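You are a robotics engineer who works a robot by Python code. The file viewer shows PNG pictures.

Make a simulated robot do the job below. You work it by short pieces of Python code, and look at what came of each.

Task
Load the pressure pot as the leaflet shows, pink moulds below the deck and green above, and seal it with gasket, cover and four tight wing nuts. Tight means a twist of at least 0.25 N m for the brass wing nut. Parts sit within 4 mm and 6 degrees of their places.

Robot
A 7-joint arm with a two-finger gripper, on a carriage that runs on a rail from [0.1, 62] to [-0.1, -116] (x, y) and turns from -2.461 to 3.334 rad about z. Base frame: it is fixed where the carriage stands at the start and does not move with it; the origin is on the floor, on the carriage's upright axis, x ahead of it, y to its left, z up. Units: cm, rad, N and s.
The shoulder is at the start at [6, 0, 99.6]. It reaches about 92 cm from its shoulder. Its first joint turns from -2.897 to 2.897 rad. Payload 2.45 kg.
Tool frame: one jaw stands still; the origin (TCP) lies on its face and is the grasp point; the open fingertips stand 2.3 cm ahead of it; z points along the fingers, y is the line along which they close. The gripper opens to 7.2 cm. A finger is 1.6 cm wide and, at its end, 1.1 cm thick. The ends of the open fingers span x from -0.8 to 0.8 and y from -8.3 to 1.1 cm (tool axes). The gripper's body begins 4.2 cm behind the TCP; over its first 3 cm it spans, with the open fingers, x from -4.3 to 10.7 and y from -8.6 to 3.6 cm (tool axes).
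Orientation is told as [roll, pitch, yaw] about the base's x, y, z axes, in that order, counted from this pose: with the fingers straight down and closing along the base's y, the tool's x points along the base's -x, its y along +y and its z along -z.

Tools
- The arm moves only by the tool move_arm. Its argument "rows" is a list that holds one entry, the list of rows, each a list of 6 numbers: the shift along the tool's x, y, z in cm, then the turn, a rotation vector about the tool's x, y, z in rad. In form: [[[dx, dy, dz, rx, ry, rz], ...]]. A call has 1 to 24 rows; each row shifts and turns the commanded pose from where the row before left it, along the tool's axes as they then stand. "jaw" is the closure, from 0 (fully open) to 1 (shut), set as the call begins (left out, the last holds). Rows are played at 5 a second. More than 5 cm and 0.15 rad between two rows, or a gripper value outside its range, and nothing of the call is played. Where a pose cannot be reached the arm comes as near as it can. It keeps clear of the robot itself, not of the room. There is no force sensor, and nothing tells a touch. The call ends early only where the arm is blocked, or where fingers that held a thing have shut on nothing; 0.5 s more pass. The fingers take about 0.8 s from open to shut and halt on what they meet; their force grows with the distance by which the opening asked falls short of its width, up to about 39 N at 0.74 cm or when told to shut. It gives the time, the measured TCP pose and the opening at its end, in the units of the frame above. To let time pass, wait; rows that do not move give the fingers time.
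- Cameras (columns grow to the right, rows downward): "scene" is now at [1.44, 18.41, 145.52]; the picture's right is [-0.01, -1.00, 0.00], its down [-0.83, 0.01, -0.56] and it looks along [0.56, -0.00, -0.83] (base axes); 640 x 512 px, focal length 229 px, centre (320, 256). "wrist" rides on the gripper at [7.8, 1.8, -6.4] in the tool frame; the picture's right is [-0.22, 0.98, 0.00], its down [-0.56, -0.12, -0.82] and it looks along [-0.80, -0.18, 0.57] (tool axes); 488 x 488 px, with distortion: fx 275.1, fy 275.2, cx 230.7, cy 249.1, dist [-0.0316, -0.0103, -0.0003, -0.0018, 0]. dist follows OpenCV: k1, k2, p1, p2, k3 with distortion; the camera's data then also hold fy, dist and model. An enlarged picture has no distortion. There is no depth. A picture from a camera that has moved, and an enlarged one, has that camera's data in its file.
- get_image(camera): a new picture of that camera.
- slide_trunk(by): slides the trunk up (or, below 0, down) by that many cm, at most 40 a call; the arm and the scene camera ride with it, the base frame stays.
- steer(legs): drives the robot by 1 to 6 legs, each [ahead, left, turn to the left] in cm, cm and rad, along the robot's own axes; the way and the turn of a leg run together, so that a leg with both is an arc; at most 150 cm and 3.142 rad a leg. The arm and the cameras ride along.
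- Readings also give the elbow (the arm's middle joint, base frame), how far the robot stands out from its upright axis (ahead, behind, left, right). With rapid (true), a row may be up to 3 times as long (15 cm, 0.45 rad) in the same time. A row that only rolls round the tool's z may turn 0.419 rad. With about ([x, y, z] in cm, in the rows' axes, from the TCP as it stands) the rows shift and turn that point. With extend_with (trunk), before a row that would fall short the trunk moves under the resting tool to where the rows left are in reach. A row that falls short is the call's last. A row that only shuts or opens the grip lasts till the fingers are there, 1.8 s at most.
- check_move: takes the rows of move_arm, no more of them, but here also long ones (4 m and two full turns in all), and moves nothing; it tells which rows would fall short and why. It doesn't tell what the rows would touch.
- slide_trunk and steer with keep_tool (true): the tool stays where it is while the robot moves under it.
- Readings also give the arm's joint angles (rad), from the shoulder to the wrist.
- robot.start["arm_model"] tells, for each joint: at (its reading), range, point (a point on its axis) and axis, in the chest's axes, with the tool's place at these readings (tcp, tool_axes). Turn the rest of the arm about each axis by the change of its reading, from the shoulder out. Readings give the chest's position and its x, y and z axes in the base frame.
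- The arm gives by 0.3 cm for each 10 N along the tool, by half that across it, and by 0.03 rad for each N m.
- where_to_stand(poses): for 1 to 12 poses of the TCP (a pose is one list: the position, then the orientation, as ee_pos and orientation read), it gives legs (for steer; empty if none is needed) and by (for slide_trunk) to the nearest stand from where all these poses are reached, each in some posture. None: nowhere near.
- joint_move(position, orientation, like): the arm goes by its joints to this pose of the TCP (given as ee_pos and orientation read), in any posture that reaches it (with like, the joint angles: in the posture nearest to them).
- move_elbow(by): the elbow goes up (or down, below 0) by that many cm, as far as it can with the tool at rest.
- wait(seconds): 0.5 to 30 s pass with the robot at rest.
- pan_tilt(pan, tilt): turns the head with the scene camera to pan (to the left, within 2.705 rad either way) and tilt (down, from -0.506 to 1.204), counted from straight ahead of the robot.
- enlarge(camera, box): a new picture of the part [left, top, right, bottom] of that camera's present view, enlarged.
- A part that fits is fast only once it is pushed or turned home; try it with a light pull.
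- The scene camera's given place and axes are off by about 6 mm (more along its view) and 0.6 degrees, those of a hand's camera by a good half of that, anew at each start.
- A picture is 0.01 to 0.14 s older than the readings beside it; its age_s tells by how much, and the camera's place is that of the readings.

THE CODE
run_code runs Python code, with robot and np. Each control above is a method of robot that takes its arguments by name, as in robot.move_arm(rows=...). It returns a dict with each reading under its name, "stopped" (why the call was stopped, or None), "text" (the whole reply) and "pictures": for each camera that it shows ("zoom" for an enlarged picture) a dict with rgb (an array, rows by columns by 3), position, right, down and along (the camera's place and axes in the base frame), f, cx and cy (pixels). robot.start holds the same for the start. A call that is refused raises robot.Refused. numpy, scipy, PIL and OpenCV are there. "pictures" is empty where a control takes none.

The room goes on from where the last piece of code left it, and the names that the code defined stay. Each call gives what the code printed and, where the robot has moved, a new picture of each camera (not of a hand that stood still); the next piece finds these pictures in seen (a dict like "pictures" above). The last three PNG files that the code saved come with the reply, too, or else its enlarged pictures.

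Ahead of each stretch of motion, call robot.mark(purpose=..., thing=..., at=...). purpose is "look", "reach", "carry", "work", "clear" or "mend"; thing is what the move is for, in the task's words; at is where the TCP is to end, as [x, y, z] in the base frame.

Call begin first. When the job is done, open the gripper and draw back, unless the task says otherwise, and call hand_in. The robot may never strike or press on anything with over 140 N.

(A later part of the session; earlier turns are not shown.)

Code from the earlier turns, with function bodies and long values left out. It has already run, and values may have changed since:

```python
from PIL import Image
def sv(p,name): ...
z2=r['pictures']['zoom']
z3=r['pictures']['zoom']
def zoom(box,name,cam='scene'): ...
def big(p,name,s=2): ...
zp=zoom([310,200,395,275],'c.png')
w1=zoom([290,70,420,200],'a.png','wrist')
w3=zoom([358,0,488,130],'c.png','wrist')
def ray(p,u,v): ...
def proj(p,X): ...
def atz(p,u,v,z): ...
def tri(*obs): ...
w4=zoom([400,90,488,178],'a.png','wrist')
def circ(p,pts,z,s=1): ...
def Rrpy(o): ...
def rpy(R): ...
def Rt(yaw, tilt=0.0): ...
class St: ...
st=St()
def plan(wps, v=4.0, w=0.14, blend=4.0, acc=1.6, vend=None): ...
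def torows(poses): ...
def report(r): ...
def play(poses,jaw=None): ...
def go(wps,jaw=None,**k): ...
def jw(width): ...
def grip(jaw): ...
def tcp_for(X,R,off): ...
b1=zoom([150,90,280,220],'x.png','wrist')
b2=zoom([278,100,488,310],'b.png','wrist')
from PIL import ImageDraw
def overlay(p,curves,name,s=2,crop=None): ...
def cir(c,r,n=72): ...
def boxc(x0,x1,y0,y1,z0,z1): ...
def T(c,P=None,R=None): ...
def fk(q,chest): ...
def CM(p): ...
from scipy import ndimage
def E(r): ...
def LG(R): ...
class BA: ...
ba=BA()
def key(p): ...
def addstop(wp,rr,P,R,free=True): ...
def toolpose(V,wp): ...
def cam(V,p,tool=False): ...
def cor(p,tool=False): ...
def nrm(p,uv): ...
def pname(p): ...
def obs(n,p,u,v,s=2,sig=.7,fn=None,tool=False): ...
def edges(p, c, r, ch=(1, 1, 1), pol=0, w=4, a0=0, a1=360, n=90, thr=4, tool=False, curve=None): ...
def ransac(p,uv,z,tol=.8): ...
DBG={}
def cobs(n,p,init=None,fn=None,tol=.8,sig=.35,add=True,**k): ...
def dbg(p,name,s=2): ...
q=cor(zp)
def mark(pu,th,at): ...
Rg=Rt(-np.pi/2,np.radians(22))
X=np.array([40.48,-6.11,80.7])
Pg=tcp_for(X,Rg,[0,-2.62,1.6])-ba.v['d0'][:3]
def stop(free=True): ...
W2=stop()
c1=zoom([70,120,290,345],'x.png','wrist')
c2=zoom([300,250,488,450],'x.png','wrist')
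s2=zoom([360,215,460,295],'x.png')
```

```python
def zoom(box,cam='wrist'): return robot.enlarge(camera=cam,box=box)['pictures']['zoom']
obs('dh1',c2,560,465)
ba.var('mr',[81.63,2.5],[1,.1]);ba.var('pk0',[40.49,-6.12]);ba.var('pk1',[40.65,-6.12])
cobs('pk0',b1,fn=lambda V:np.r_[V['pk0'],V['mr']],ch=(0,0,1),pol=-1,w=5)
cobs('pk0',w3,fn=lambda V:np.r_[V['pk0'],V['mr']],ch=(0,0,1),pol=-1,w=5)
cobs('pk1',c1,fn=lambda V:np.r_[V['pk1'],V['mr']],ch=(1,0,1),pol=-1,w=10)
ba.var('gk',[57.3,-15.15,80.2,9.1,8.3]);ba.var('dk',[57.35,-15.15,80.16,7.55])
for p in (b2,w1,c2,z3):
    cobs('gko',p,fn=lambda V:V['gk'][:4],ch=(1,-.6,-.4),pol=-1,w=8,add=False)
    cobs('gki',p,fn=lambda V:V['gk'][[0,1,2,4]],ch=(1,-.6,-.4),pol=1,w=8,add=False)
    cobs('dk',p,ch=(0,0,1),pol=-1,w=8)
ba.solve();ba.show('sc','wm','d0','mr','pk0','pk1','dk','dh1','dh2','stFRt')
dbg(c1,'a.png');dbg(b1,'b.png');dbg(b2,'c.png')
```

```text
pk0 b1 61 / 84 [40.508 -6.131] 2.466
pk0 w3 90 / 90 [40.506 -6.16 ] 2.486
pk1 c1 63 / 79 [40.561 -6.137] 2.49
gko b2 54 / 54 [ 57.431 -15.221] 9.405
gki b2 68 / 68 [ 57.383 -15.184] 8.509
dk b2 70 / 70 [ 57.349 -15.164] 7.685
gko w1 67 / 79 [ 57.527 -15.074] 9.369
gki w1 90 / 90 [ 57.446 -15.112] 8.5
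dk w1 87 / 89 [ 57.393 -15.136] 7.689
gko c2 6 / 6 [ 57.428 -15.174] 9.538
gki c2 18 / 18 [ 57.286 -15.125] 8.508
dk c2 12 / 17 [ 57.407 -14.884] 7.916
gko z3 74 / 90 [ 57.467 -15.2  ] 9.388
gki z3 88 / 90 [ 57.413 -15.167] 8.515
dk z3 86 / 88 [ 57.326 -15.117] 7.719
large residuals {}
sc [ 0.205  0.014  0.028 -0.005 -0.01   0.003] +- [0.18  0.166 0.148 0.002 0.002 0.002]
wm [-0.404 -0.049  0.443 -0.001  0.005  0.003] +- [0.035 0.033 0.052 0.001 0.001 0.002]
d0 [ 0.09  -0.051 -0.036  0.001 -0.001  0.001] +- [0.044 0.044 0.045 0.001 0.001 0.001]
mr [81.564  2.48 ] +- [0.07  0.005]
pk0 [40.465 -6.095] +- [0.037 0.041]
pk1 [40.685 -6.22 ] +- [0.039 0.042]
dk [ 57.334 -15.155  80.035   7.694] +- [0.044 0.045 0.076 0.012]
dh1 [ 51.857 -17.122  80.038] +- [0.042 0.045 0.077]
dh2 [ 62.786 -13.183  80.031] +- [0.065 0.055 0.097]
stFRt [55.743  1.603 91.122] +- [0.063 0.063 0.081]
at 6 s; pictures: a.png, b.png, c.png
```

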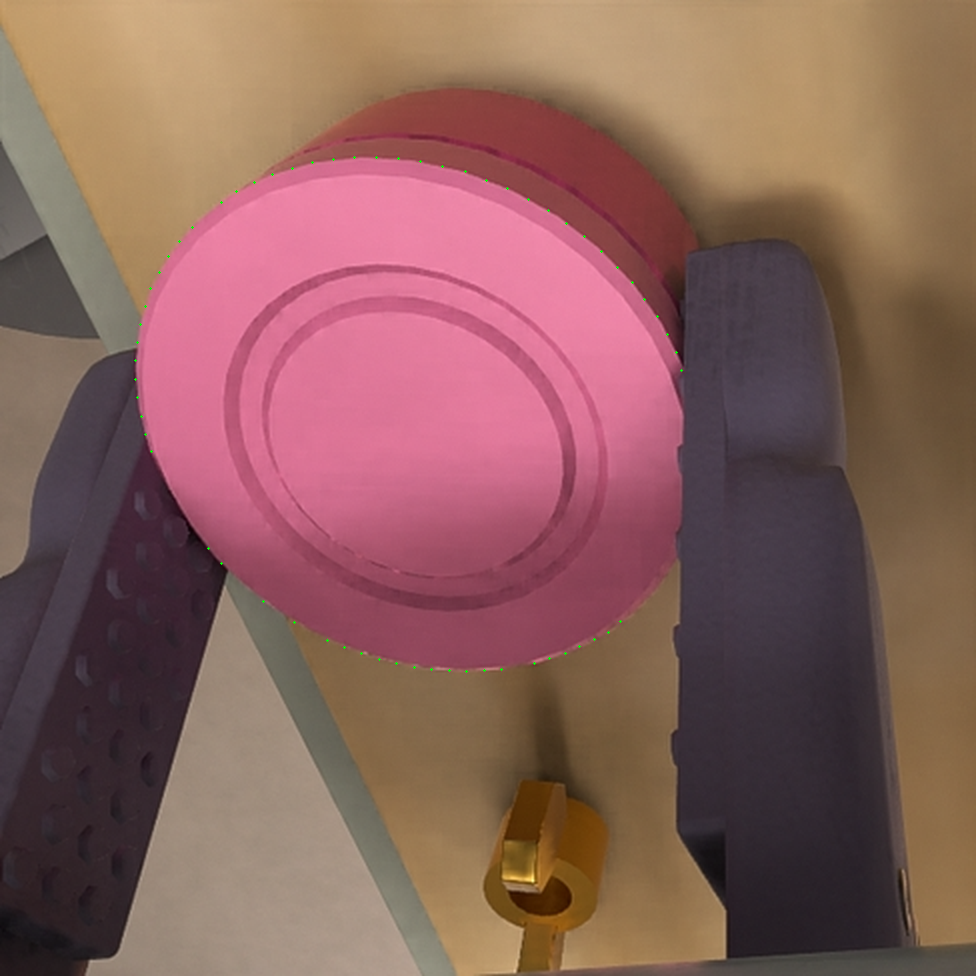

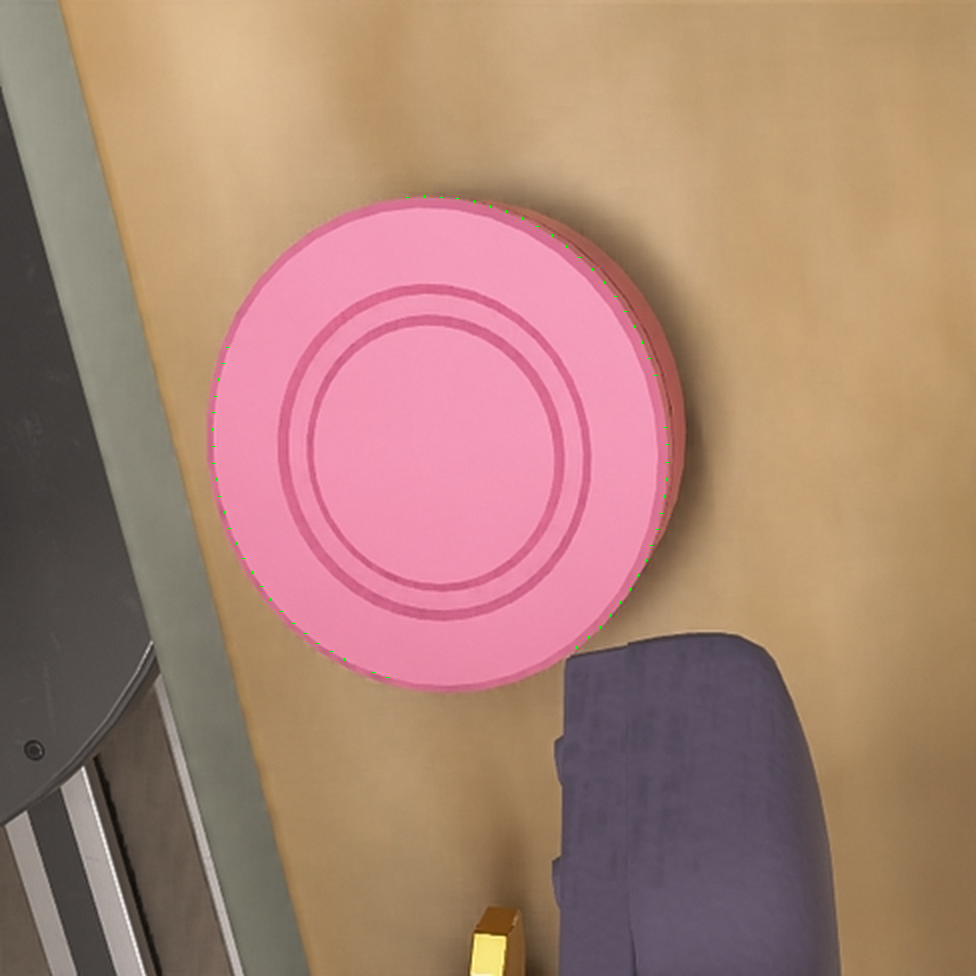

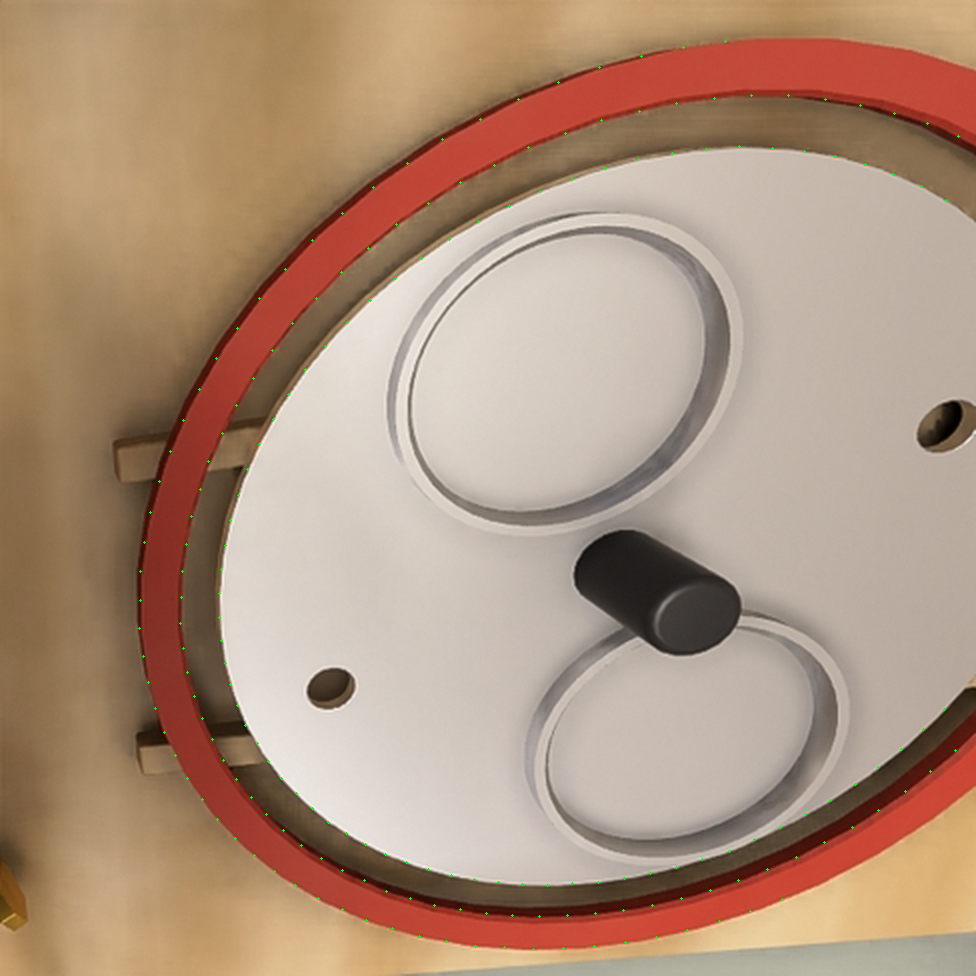

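```python
P_,R_=toolpose(ba.v,W2);hold=R_.T@(np.r_[ba.v['pk1'],78.85]-P_);print(hold)   # mould's bottom centre in tool frame
def cmd(X,R,off): return tcp_for(X,R,off)-ba.v['d0'][:3]
ringL=np.array([48.5,13.23,79.45])
mark('carry','pink mould',cmd(ringL,Rg,hold))
go([(st.P+[0,0,15.5],Rg),(cmd(ringL+[0,-.5,15],Rg,hold),Rg),(cmd(ringL+[0,-.3,9.5],Rg,hold),Rg)],blend=4)
W3=stop()
d1=zoom([60,40,400,380]);big(d1,'a.png')
```

```text
[-0.692 -2.454  3.3  ]
t 9.0 stop None pos [50.91, 12.29, 92.34] err [ 0.047 -0.097  0.035] rot err [ 0.003 -0.002  0.004] w 4.84 q [-0.063, 0.511, 0.075, 2.004, 0.382, 0.77, 1.025] chest [-0.02, 0.0, 99.48]
at 9 s; pictures: scene, wrist, a.png
```

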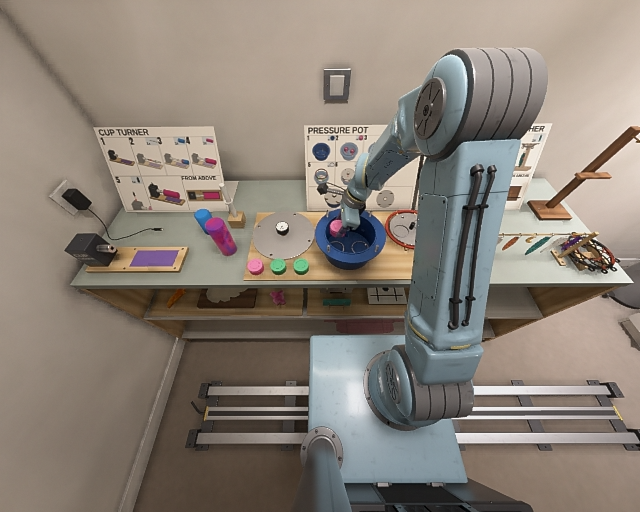

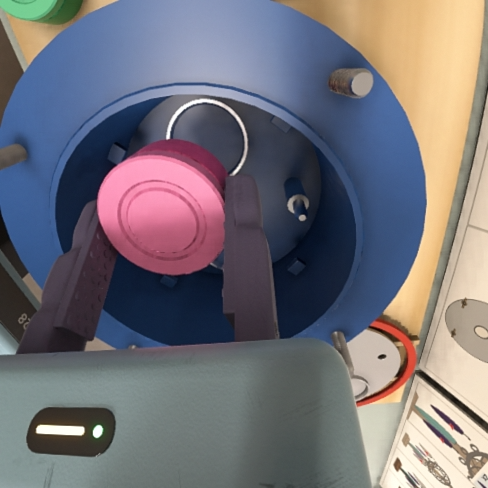

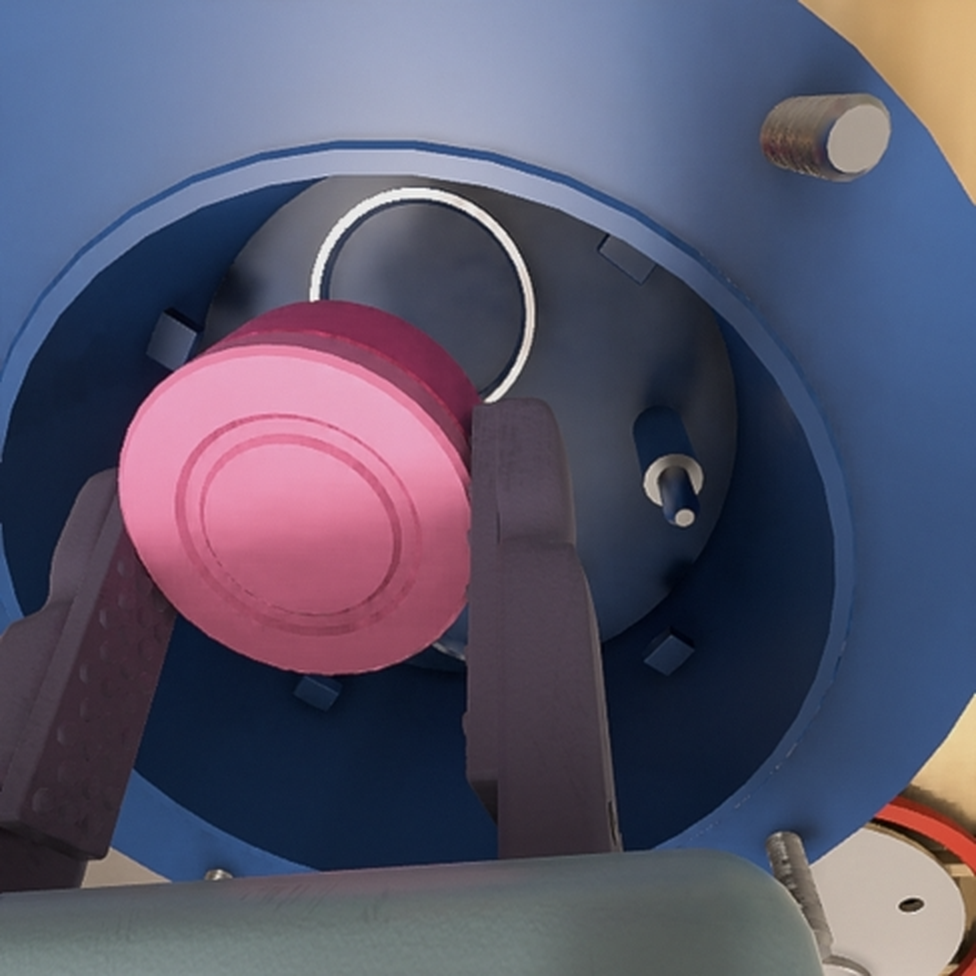

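```python
d2=zoom([140,60,380,300]);d3=zoom([310,290,430,410])
ba.var('pinF',[54.3,8.9,85.4]);ba.var('pinS',[54.3,8.9,83.3])
obs('stFLt',d1,860,138);obs('pinF',d1,684,517);obs('pinF',zp,580,350);obs('pinS',d1,674,481);obs('pinS',zp,573,403);obs('dh2',d1,911,905)
ba.solve()
ba.var('rim',[48.45,8.9,88.75,8.0]);ba.var('rL',[48.52,13.2]);ba.var('rR',[48.55,4.53]);ba.var('rg',[79.9,2.75,2.95])
for it in range(2):
  for p in (zp,d1): cobs('rim',p,ch=(1,1,1),pol=1,w=4,thr=2)
  for p in (zp,d2):
    cobs('rLi',p,fn=lambda V:np.r_[V['rL'],V['rg'][[0,1]]],ch=(1,0,0),pol=1,w=4,thr=8)
    cobs('rLo',p,fn=lambda V:np.r_[V['rL'],V['rg'][[0,2]]],ch=(1,0,0),pol=-1,w=4,thr=8)
  ba.terms.pop('rLi@zp')
  cobs('rRo',zp,fn=lambda V:np.r_[V['rR'],V['rg'][[0,2]]],ch=(1,0,0),pol=-1,w=4,thr=8)
  ba.solve()
ba.show('sc','wm','d0','rim','rL','rR','rg','pinF','pinS','stFRt','stFLt','mr','pk1')
q=cor(zp)
for z in (79.2,79.4,79.6): print(z,circ(q,[(305,540),(400,463),(500,430),(650,441),(780,506),(860,600)],z,2),[np.linalg.norm(atz(q,u/2,v/2,z)[:2]-ba.v['rim'][:2]).round(2) for u,v in [(400,463),(500,430),(650,441)]])
dbg(zp,'a.png');dbg(d2,'b.png')
```

```text
large residuals {}
rim zp 88 / 88 [48.385  8.886] 7.989
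rim d1 60 / 63 [48.49   8.948] 7.902
rLi zp 42 / 43 [48.629 13.185] 2.763
rLo zp 49 / 54 [48.605 13.211] 3.009
rLi d2 60 / 63 [48.402 13.134] 2.766
rLo d2 58 / 60 [48.396 13.132] 2.99
rRo zp 58 / 61 [48.63   4.524] 2.968
large residuals {}
rim zp 89 / 90 [48.439  8.853] 7.998
rim d1 61 / 65 [48.442  8.86 ] 7.999
rLi zp 43 / 45 [48.442 13.165] 2.744
rLo zp 50 / 54 [48.424 13.184] 2.984
rLi d2 59 / 60 [48.446 13.184] 2.737
rLo d2 56 / 57 [48.438 13.176] 2.964
rRo zp 58 / 63 [48.44   4.543] 2.96
large residuals {}
sc [ 0.221  0.147  0.123 -0.005 -0.009  0.001] +- [0.144 0.136 0.116 0.002 0.002 0.002]
wm [-0.391 -0.053  0.449  0.     0.004  0.002] +- [0.033 0.031 0.051 0.001 0.001 0.002]
d0 [ 0.085 -0.067 -0.021  0.001 -0.001  0.002] +- [0.04  0.04  0.041 0.001 0.001 0.001]
rim [48.443  8.857 88.619  7.999] +- [0.041 0.04  0.071 0.015]
rL [48.443 13.177] +- [0.044 0.041]
rR [48.435  4.545] +- [0.044 0.041]
rg [80.114  2.74   2.964] +- [0.08  0.009 0.008]
pinF [54.245  8.881 85.249] +- [0.054 0.051 0.095]
pinS [54.269  8.849 83.184] +- [0.056 0.051 0.1  ]
stFRt [55.698  1.61  91.108] +- [0.056 0.047 0.074]
stFLt [55.723 16.057 91.025] +- [0.058 0.047 0.104]
mr [81.556  2.48 ] +- [0.066 0.005]
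pk1 [40.663 -6.231] +- [0.037 0.041]
79.2 (array([48.77,  8.94]), np.float64(7.99), np.float64(0.06)) [np.float64(8.29), np.float64(8.39), np.float64(8.25)]
79.4 (array([48.63,  8.96]), np.float64(7.96), np.float64(0.06)) [np.float64(8.16), np.float64(8.23), np.float64(8.09)]
79.6 (array([48.49,  8.99]), np.float64(7.94), np.float64(0.06)) [np.float64(8.03), np.float64(8.07), np.float64(7.92)]
at 9 s; pictures: a.png, b.png
```

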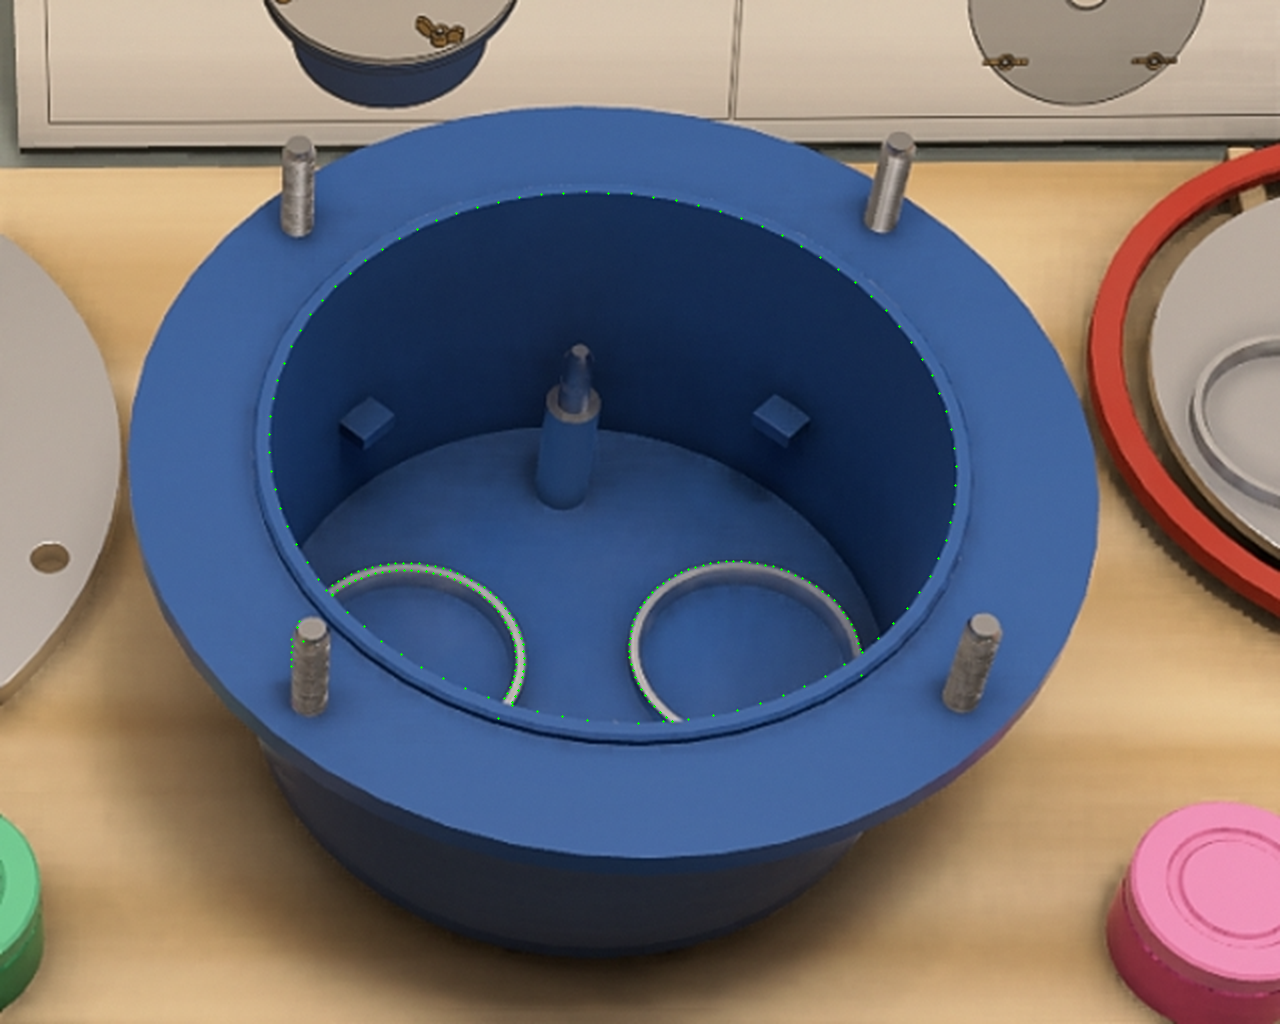

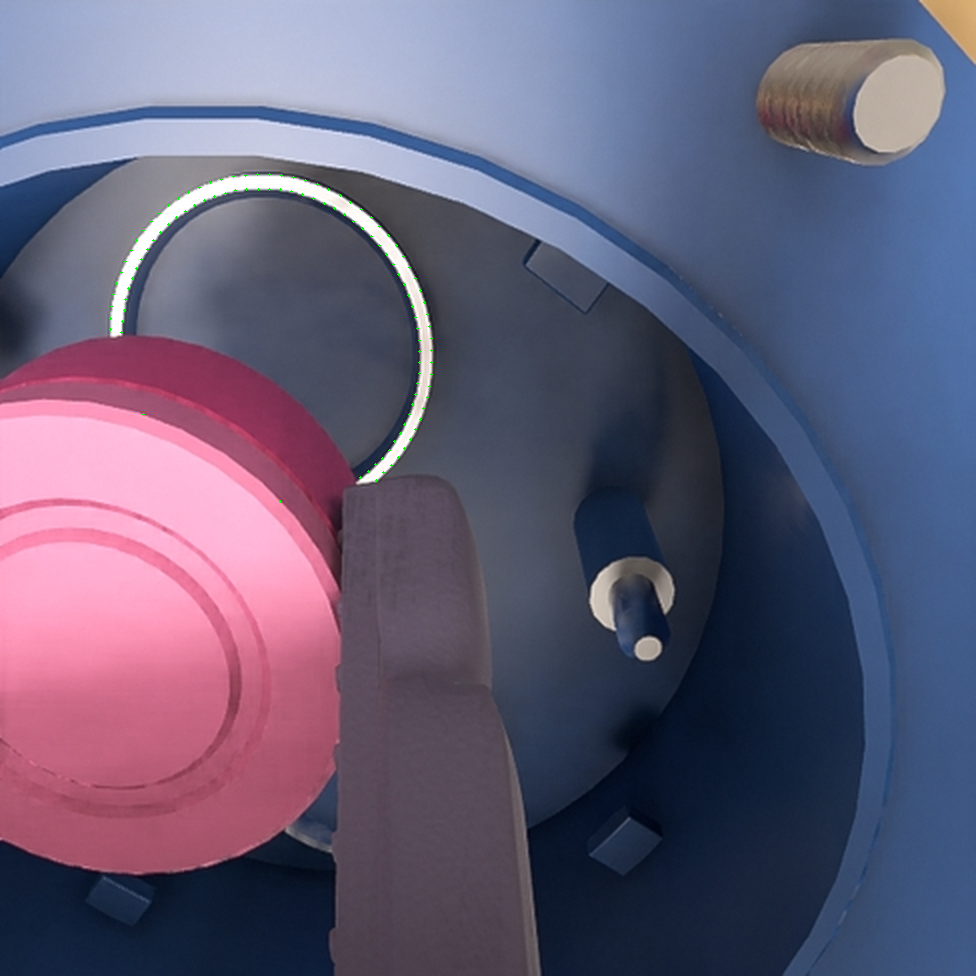

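```python
q=cor(c1)
zs=np.arange(78.5,79.3,.02);zb=zs[np.argmin([abs(np.mean([np.linalg.norm(atz(q,u/2,v/2,z)[:2]-ba.v['pk1']) for u,v in [(465,89),(600,132)]])-2.49) for z in zs])];print('board',zb)
P_,R_=toolpose(ba.v,W2);hold=R_.T@(np.r_[ba.v['pk1'],np.clip(zb,78.75,78.95)]-P_);print(hold)
ringL=np.r_[ba.v['rL'],79.66]
go([(cmd(ringL+[0,0,2.5],Rg,hold),Rg,3),(cmd(ringL,Rg,hold),Rg,.9)],blend=1.5)
W4=stop(False);e1=zoom([70,120,290,345]);big(e1,'a.png');p=zoom([305,190,395,270],'scene');big(p,'b.png')
```

```text
board 79.05999999999989
[-0.652 -2.455  3.198]
t 10.6 stop None pos [50.9, 12.66, 82.91] err [0.087 0.009 0.019] rot err [0.003 0.    0.005] w 4.84 q [0.007, 0.709, 0.178, 2.039, 0.541, 0.51, 0.948] chest [-0.03, -0.01, 99.48]
at 11 s; pictures: scene, wrist, a.png, b.png
```

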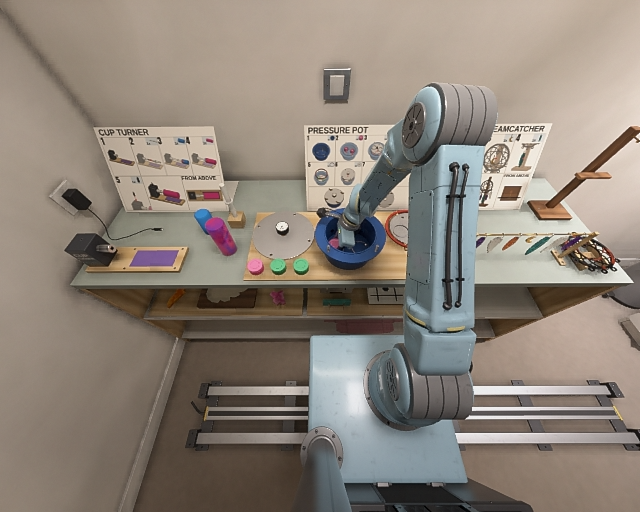

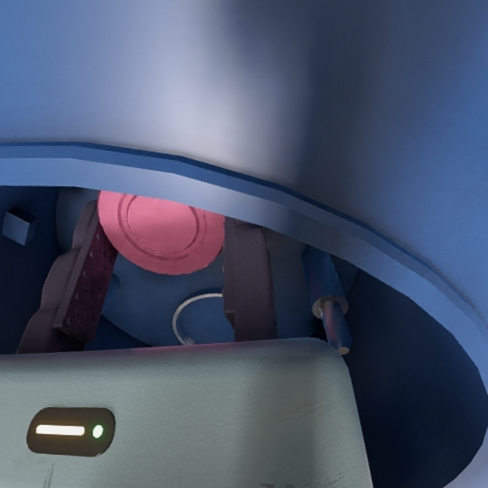

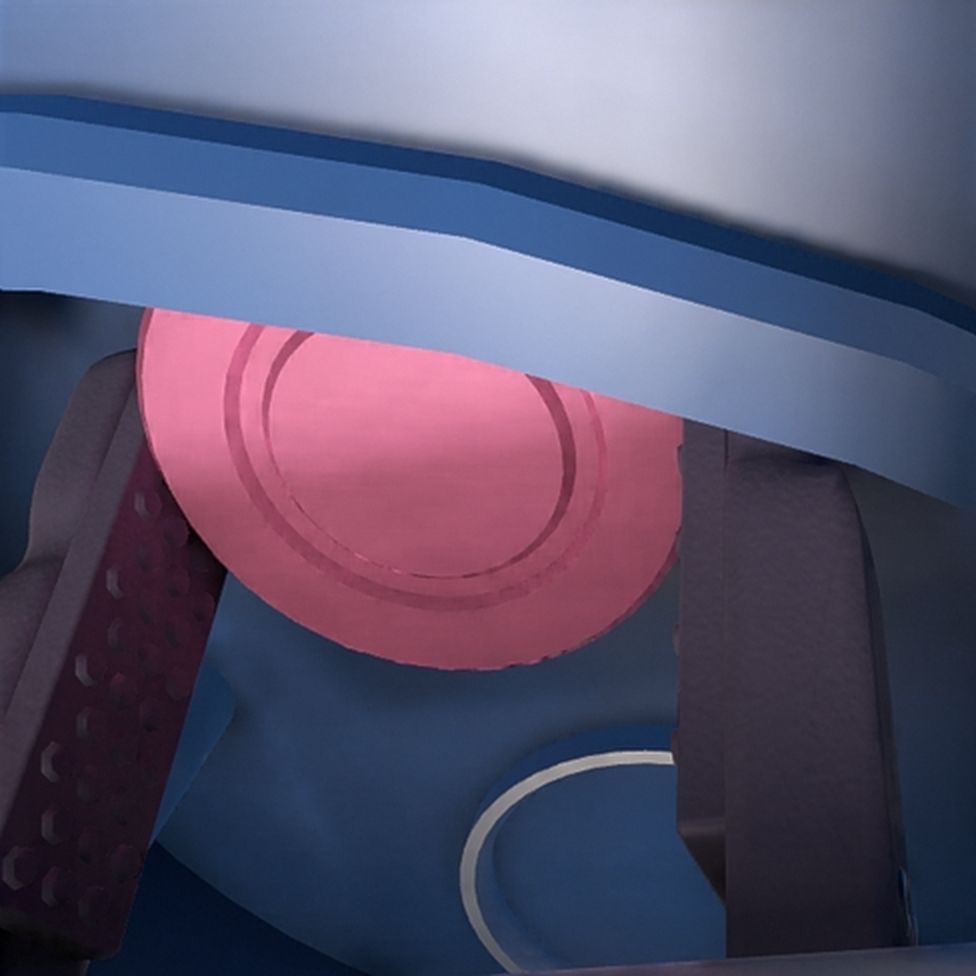

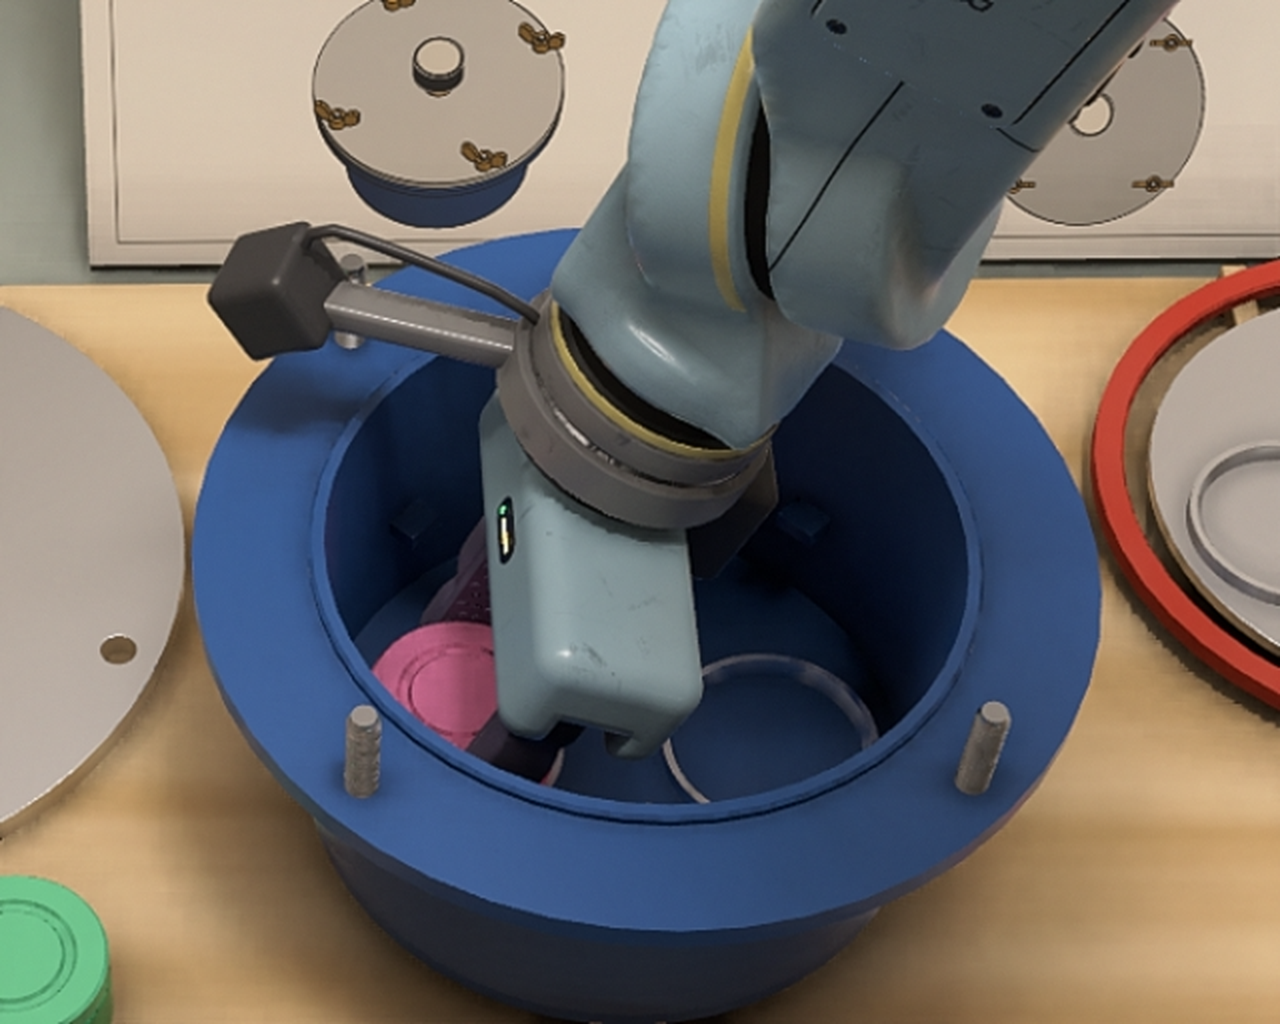

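```python
e2=zoom([160,250,380,380])
q=cor(z2);M={n:atz(q,u,v,81.62) for n,(u,v) in dict(p1=(82,375),g1=(204,374),g2=(325,373)).items()};print(M)
for n in M:
    ba.var(n,M[n][:2]);cobs(n,z2,fn=lambda V,n=n:np.r_[V[n],V['mr']],ch=(0,1,1) if n!='p1' else (1,0,1),pol=0,w=4)
ba.solve();ba.show('p1','g1','g2')
Rg2=Rt(-.5,np.radians(22));Rp2=Rt(np.pi/2,np.radians(22))
Pg=cmd(np.r_[ba.v['p1'],80.7],Rg2,[0,-2.62,1.6])
print(robot.check_move(rows=[torows([(st.P+[0,0,15],Rg),(Pg+[0,0,14],Rg2),(Pg,Rg2),(Pg+[0,0,15],Rg2),(cmd([48.44,4.54,94],Rp2,hold),Rp2),(cmd([48.44,4.54,79.6],Rp2,hold),Rp2)])])['text'])
mark('clear','pink mould',st.P+[.3,-.4,14])
grip(jw(5.7))
P0=st.P.copy()
ps=plan([(P0+[.3,0,.6],Rg,1),(P0+[.3,-.4,15],Rg),(Pg+[0,0,14],Rg2),(Pg+Rg2@[0,.3,0]+[0,0,6],Rg2)],blend=3)
mark('reach','pink mould',Pg)
play(ps)
W5=stop();f1=zoom([60,80,300,320]);big(f1,'a.png');p=zoom([305,190,395,270],'scene');big(p,'b.png')
```

```text
{'p1': array([40.792, 39.788, 81.62 ]), 'g1': array([40.814, 32.3  , 81.62 ]), 'g2': array([40.835, 24.879, 81.62 ])}
p1 z2 86 / 90 [40.703 39.904] 2.473
g1 z2 79 / 88 [40.694 32.393] 2.468
g2 z2 86 / 90 [40.672 24.896] 2.455
large residuals {}
p1 [40.69  39.925] +- [0.1  0.07]
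g1 [40.683 32.407] +- [0.087 0.061]
g2 [40.66  24.907] +- [0.075 0.054]
every row is in reach
t 11.2 stop None pos [50.9, 12.62, 82.85] err [ 0.087 -0.031 -0.041] rot err [0.003 0.    0.003] w 5.66 q [0.009, 0.712, 0.18, 2.039, 0.545, 0.504, 0.944] chest [0.1, 0.01, 99.49]
t 14.8 stop None pos [42.69, 42.41, 88.38] err [0.16  0.144 0.17 ] rot err [-0.001 -0.003 -0.001] w 5.66 q [-0.553, 0.827, 0.309, 1.532, -0.117, 1.086, 0.873] chest [0.11, 0.02, 99.5]
at 15 s; pictures: scene, wrist, a.png, b.png
```

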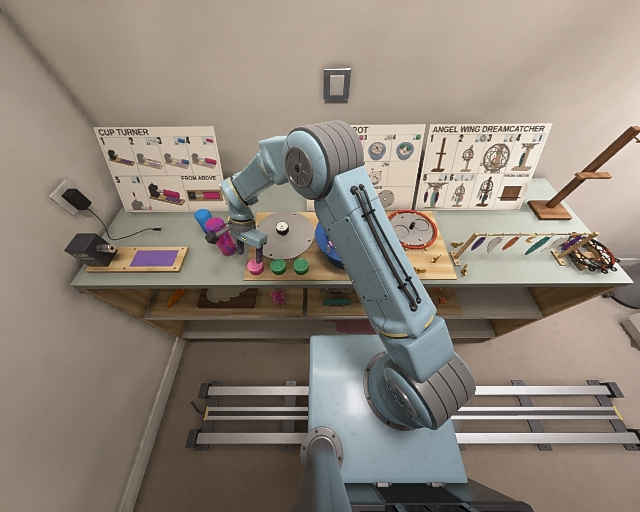

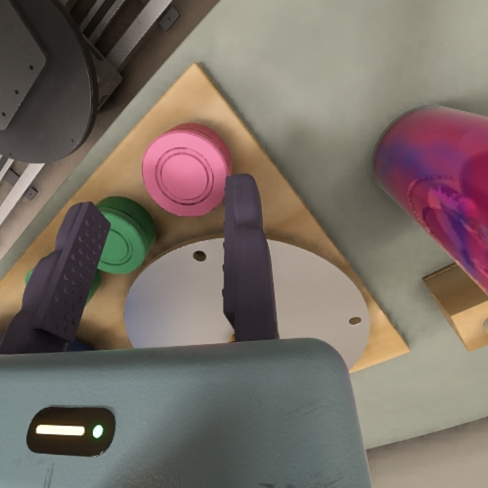

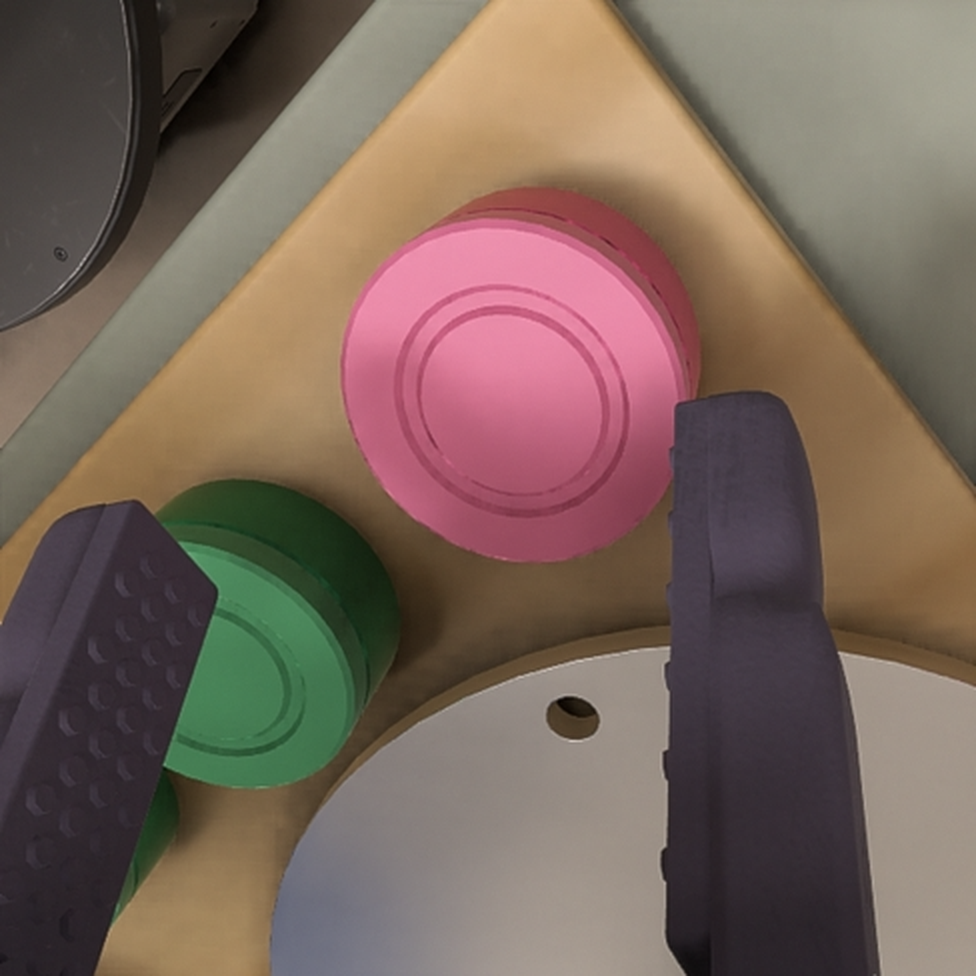

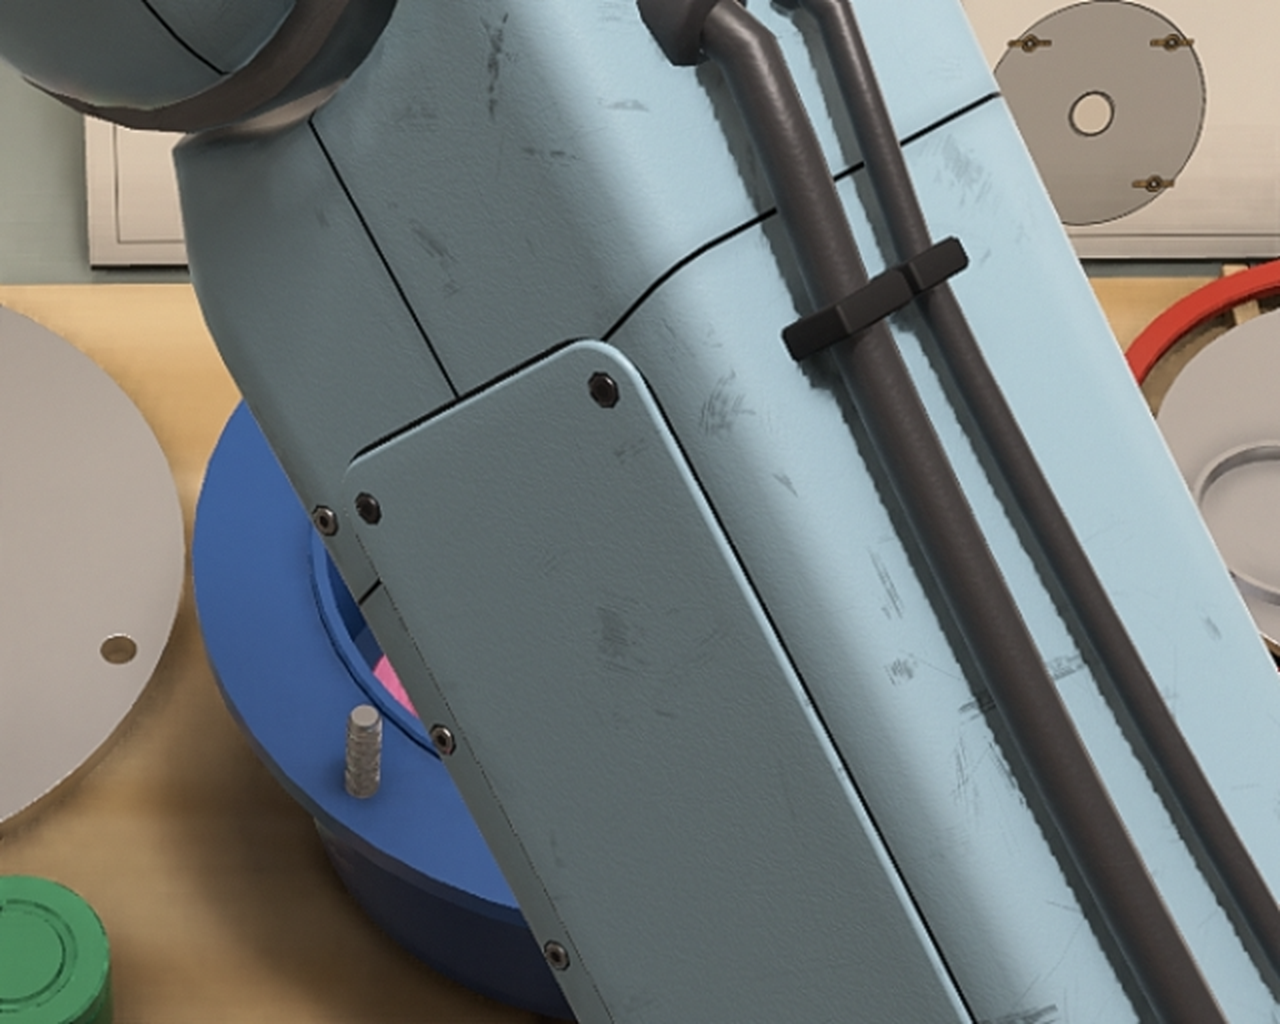

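```python
f2=zoom([270,230,420,380]);big(f2,'a.png')
cobs('p1',f1,fn=lambda V:np.r_[V['p1'],V['mr']],ch=(1,0,1),pol=-1,w=8)
cobs('g1',f1,fn=lambda V:np.r_[V['g1'],V['mr']],ch=(0,1,0),pol=-1,w=8)
for n,(u,v) in dict(ch1=(291,106),ch2=(102,170),ch3=(166.5,322.5),ch4=(369.5,247)).items(): obs(n,z2,u,v,1)
obs('ch3',f1,573,719)
ba.var('cv',[56.2,32.2,79.6,11.6])
for n in ('ch1','ch2','ch3','ch4'): ba.terms[n+'z']=lambda V,n=n:(V[n][2:3]-V['cv'][2])/.02
cobs('rRo',e2,fn=lambda V:np.r_[V['rR'],V['rg'][[0,2]]],ch=(1,0,0),pol=-1,w=8,thr=5)
ba.solve();ba.show('sc','wm','d0','p1','g1','g2','mr','ch1','ch2','ch3','ch4','rR','rg','T4','T5');dbg(f1,'b.png');dbg(e2,'c.png')
```

```text
p1 f1 63 / 85 [40.889 39.845] 2.507
g1 f1 54 / 68 [40.864 32.306] 2.519
rRo e2 32 / 33 [48.417  4.616] 2.946
large residuals {'T0': 2.1}
sc [ 0.111  0.072  0.207 -0.005 -0.008  0.002] +- [0.117 0.122 0.087 0.001 0.001 0.001]
wm [-0.383 -0.037  0.433 -0.     0.004  0.003] +- [0.032 0.028 0.05  0.001 0.001 0.001]
d0 [ 0.089 -0.035 -0.007  0.001 -0.001  0.001] +- [0.036 0.036 0.037 0.001 0.001 0.001]
p1 [40.784 39.856] +- [0.04 0.04]
g1 [40.763 32.395] +- [0.038 0.039]
g2 [40.728 24.897] +- [0.037 0.037]
mr [81.611  2.477] +- [0.06  0.004]
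ch1 [65.229 28.576 79.721] +- [0.109 0.068 0.092]
ch2 [59.149 41.627 79.721] +- [0.102 0.075 0.092]
ch3 [45.993 35.544 79.721] +- [0.053 0.051 0.087]
ch4 [52.094 22.497 79.721] +- [0.087 0.058 0.092]
rR [48.465  4.556] +- [0.034 0.032]
rg [80.154  2.738  2.962] +- [0.063 0.008 0.007]
T4 [-0.017 -0.066  0.128  0.    -0.001  0.   ] +- [0.035 0.035 0.039 0.001 0.001 0.001]
T5 [-0.087 -0.077 -0.137 -0.     0.001  0.001] +- [0.037 0.035 0.031 0.001 0.001 0.001]
at 15 s; pictures: a.png, b.png, c.png
```

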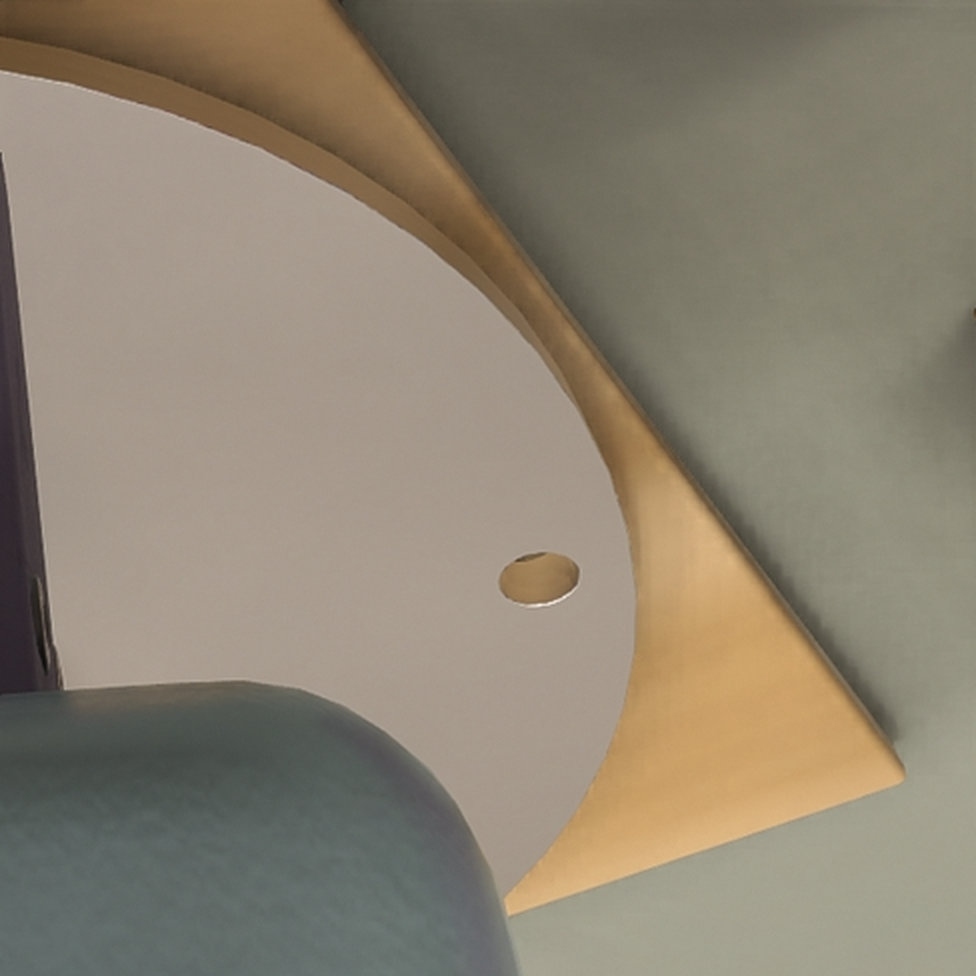

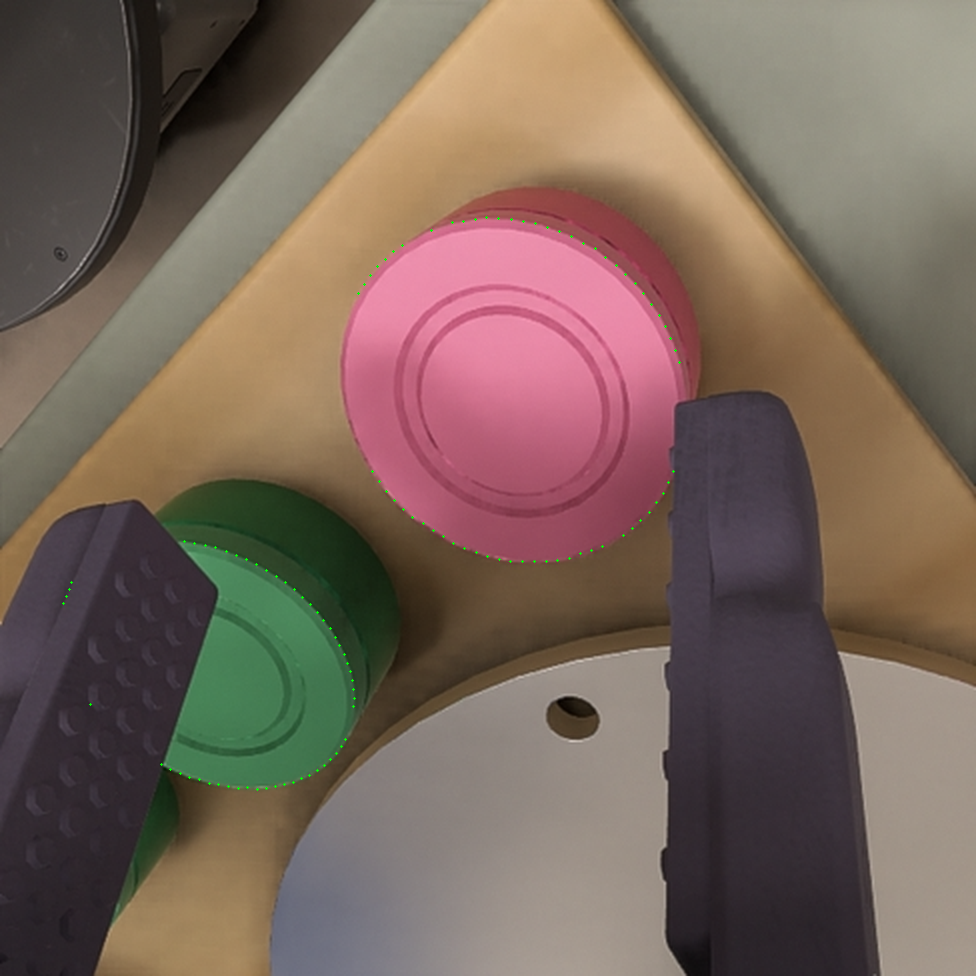

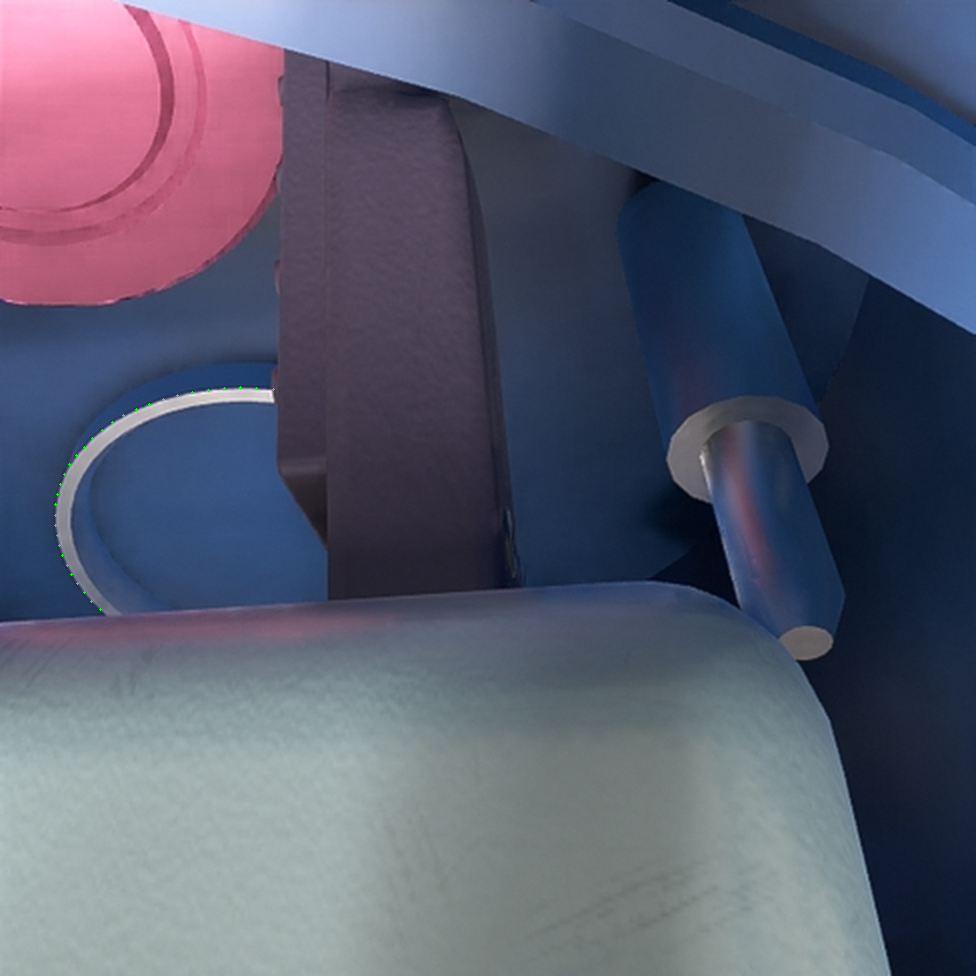

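```python
obs('ch2',f2,539.5,580);obs('pinF',e2,806,643);obs('pinS',e2,748,450)
ba.solve()
Pg=cmd(np.r_[ba.v['p1'],80.7],Rg2,[0,-2.6,1.6])
mark('reach','pink mould',Pg)
go([(Pg+Rg2@[0,.3,0]+[0,0,2],Rg2,2.5),(Pg+Rg2@[0,.2,0]+[0,0,.7],Rg2,1.5),(Pg,Rg2,1.)],jaw=jw(6.0))
grip(1)
W6=stop();g1_=zoom([70,120,290,345])
ba.var('pk2',ba.v['p1']+(Rg2@[0,.15,0])[:2]);cobs('pk2',g1_,fn=lambda V:np.r_[V['pk2'],V['mr']],ch=(1,0,1),pol=-1,w=10);ba.solve()
P_,R_=toolpose(ba.v,W6);hold2=R_.T@(np.r_[ba.v['pk2'],79.0]-P_);print(hold2)
assert 4.6<st.last['width']<5.1 and np.linalg.norm(hold2-hold)<.3
ringR=np.r_[ba.v['rR'],79.7]
mark('carry','pink mould',cmd(ringR,Rp2,hold2))
go([(st.P+[0,0,3],Rg2),(st.P+[1,-5,15.5],Rt(0,np.radians(22))),(cmd(ringR+[0,.8,14.5],Rp2,hold2),Rt(np.pi/2-.1,np.radians(22))),(cmd(ringR+[0,.3,9.5],Rp2,hold2),Rp2)],blend=4,w=.145)
W7=stop();h1=zoom([140,60,380,300]);big(h1,'a.png');h2=zoom([60,40,400,380])
```

```text
large residuals {'T0': 2.1}
t 16.3 stop None pos [42.58, 41.96, 82.25] err [0.107 0.08  0.06 ] rot err [-0.001 -0.003 -0.001] w 5.98 q [-0.553, 0.922, 0.298, 1.562, -0.077, 0.946, 0.874] chest [0.09, 0.01, 99.5]
t 17.3 stop None pos [42.57, 41.94, 82.26] err [0.097 0.06  0.07 ] rot err [-0.001 -0.003 -0.001] w 4.89 q [-0.553, 0.922, 0.298, 1.562, -0.077, 0.946, 0.874] chest [0.1, 0.01, 99.49]
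pk2 g1_ 69 / 81 [40.974 40.009] 2.506
large residuals {'T0': 2.1}
[-0.705 -2.421  3.145]
t 21.4 stop None pos [46.04, 5.56, 92.35] err [ 0.073  0.145 -0.028] rot err [0.001 0.005 0.   ] w 4.89 q [0.045, 0.49, 0.436, 2.115, -1.026, 1.033, -0.913] chest [0.1, 0.01, 99.51]
at 21 s; pictures: scene, wrist, a.png
```

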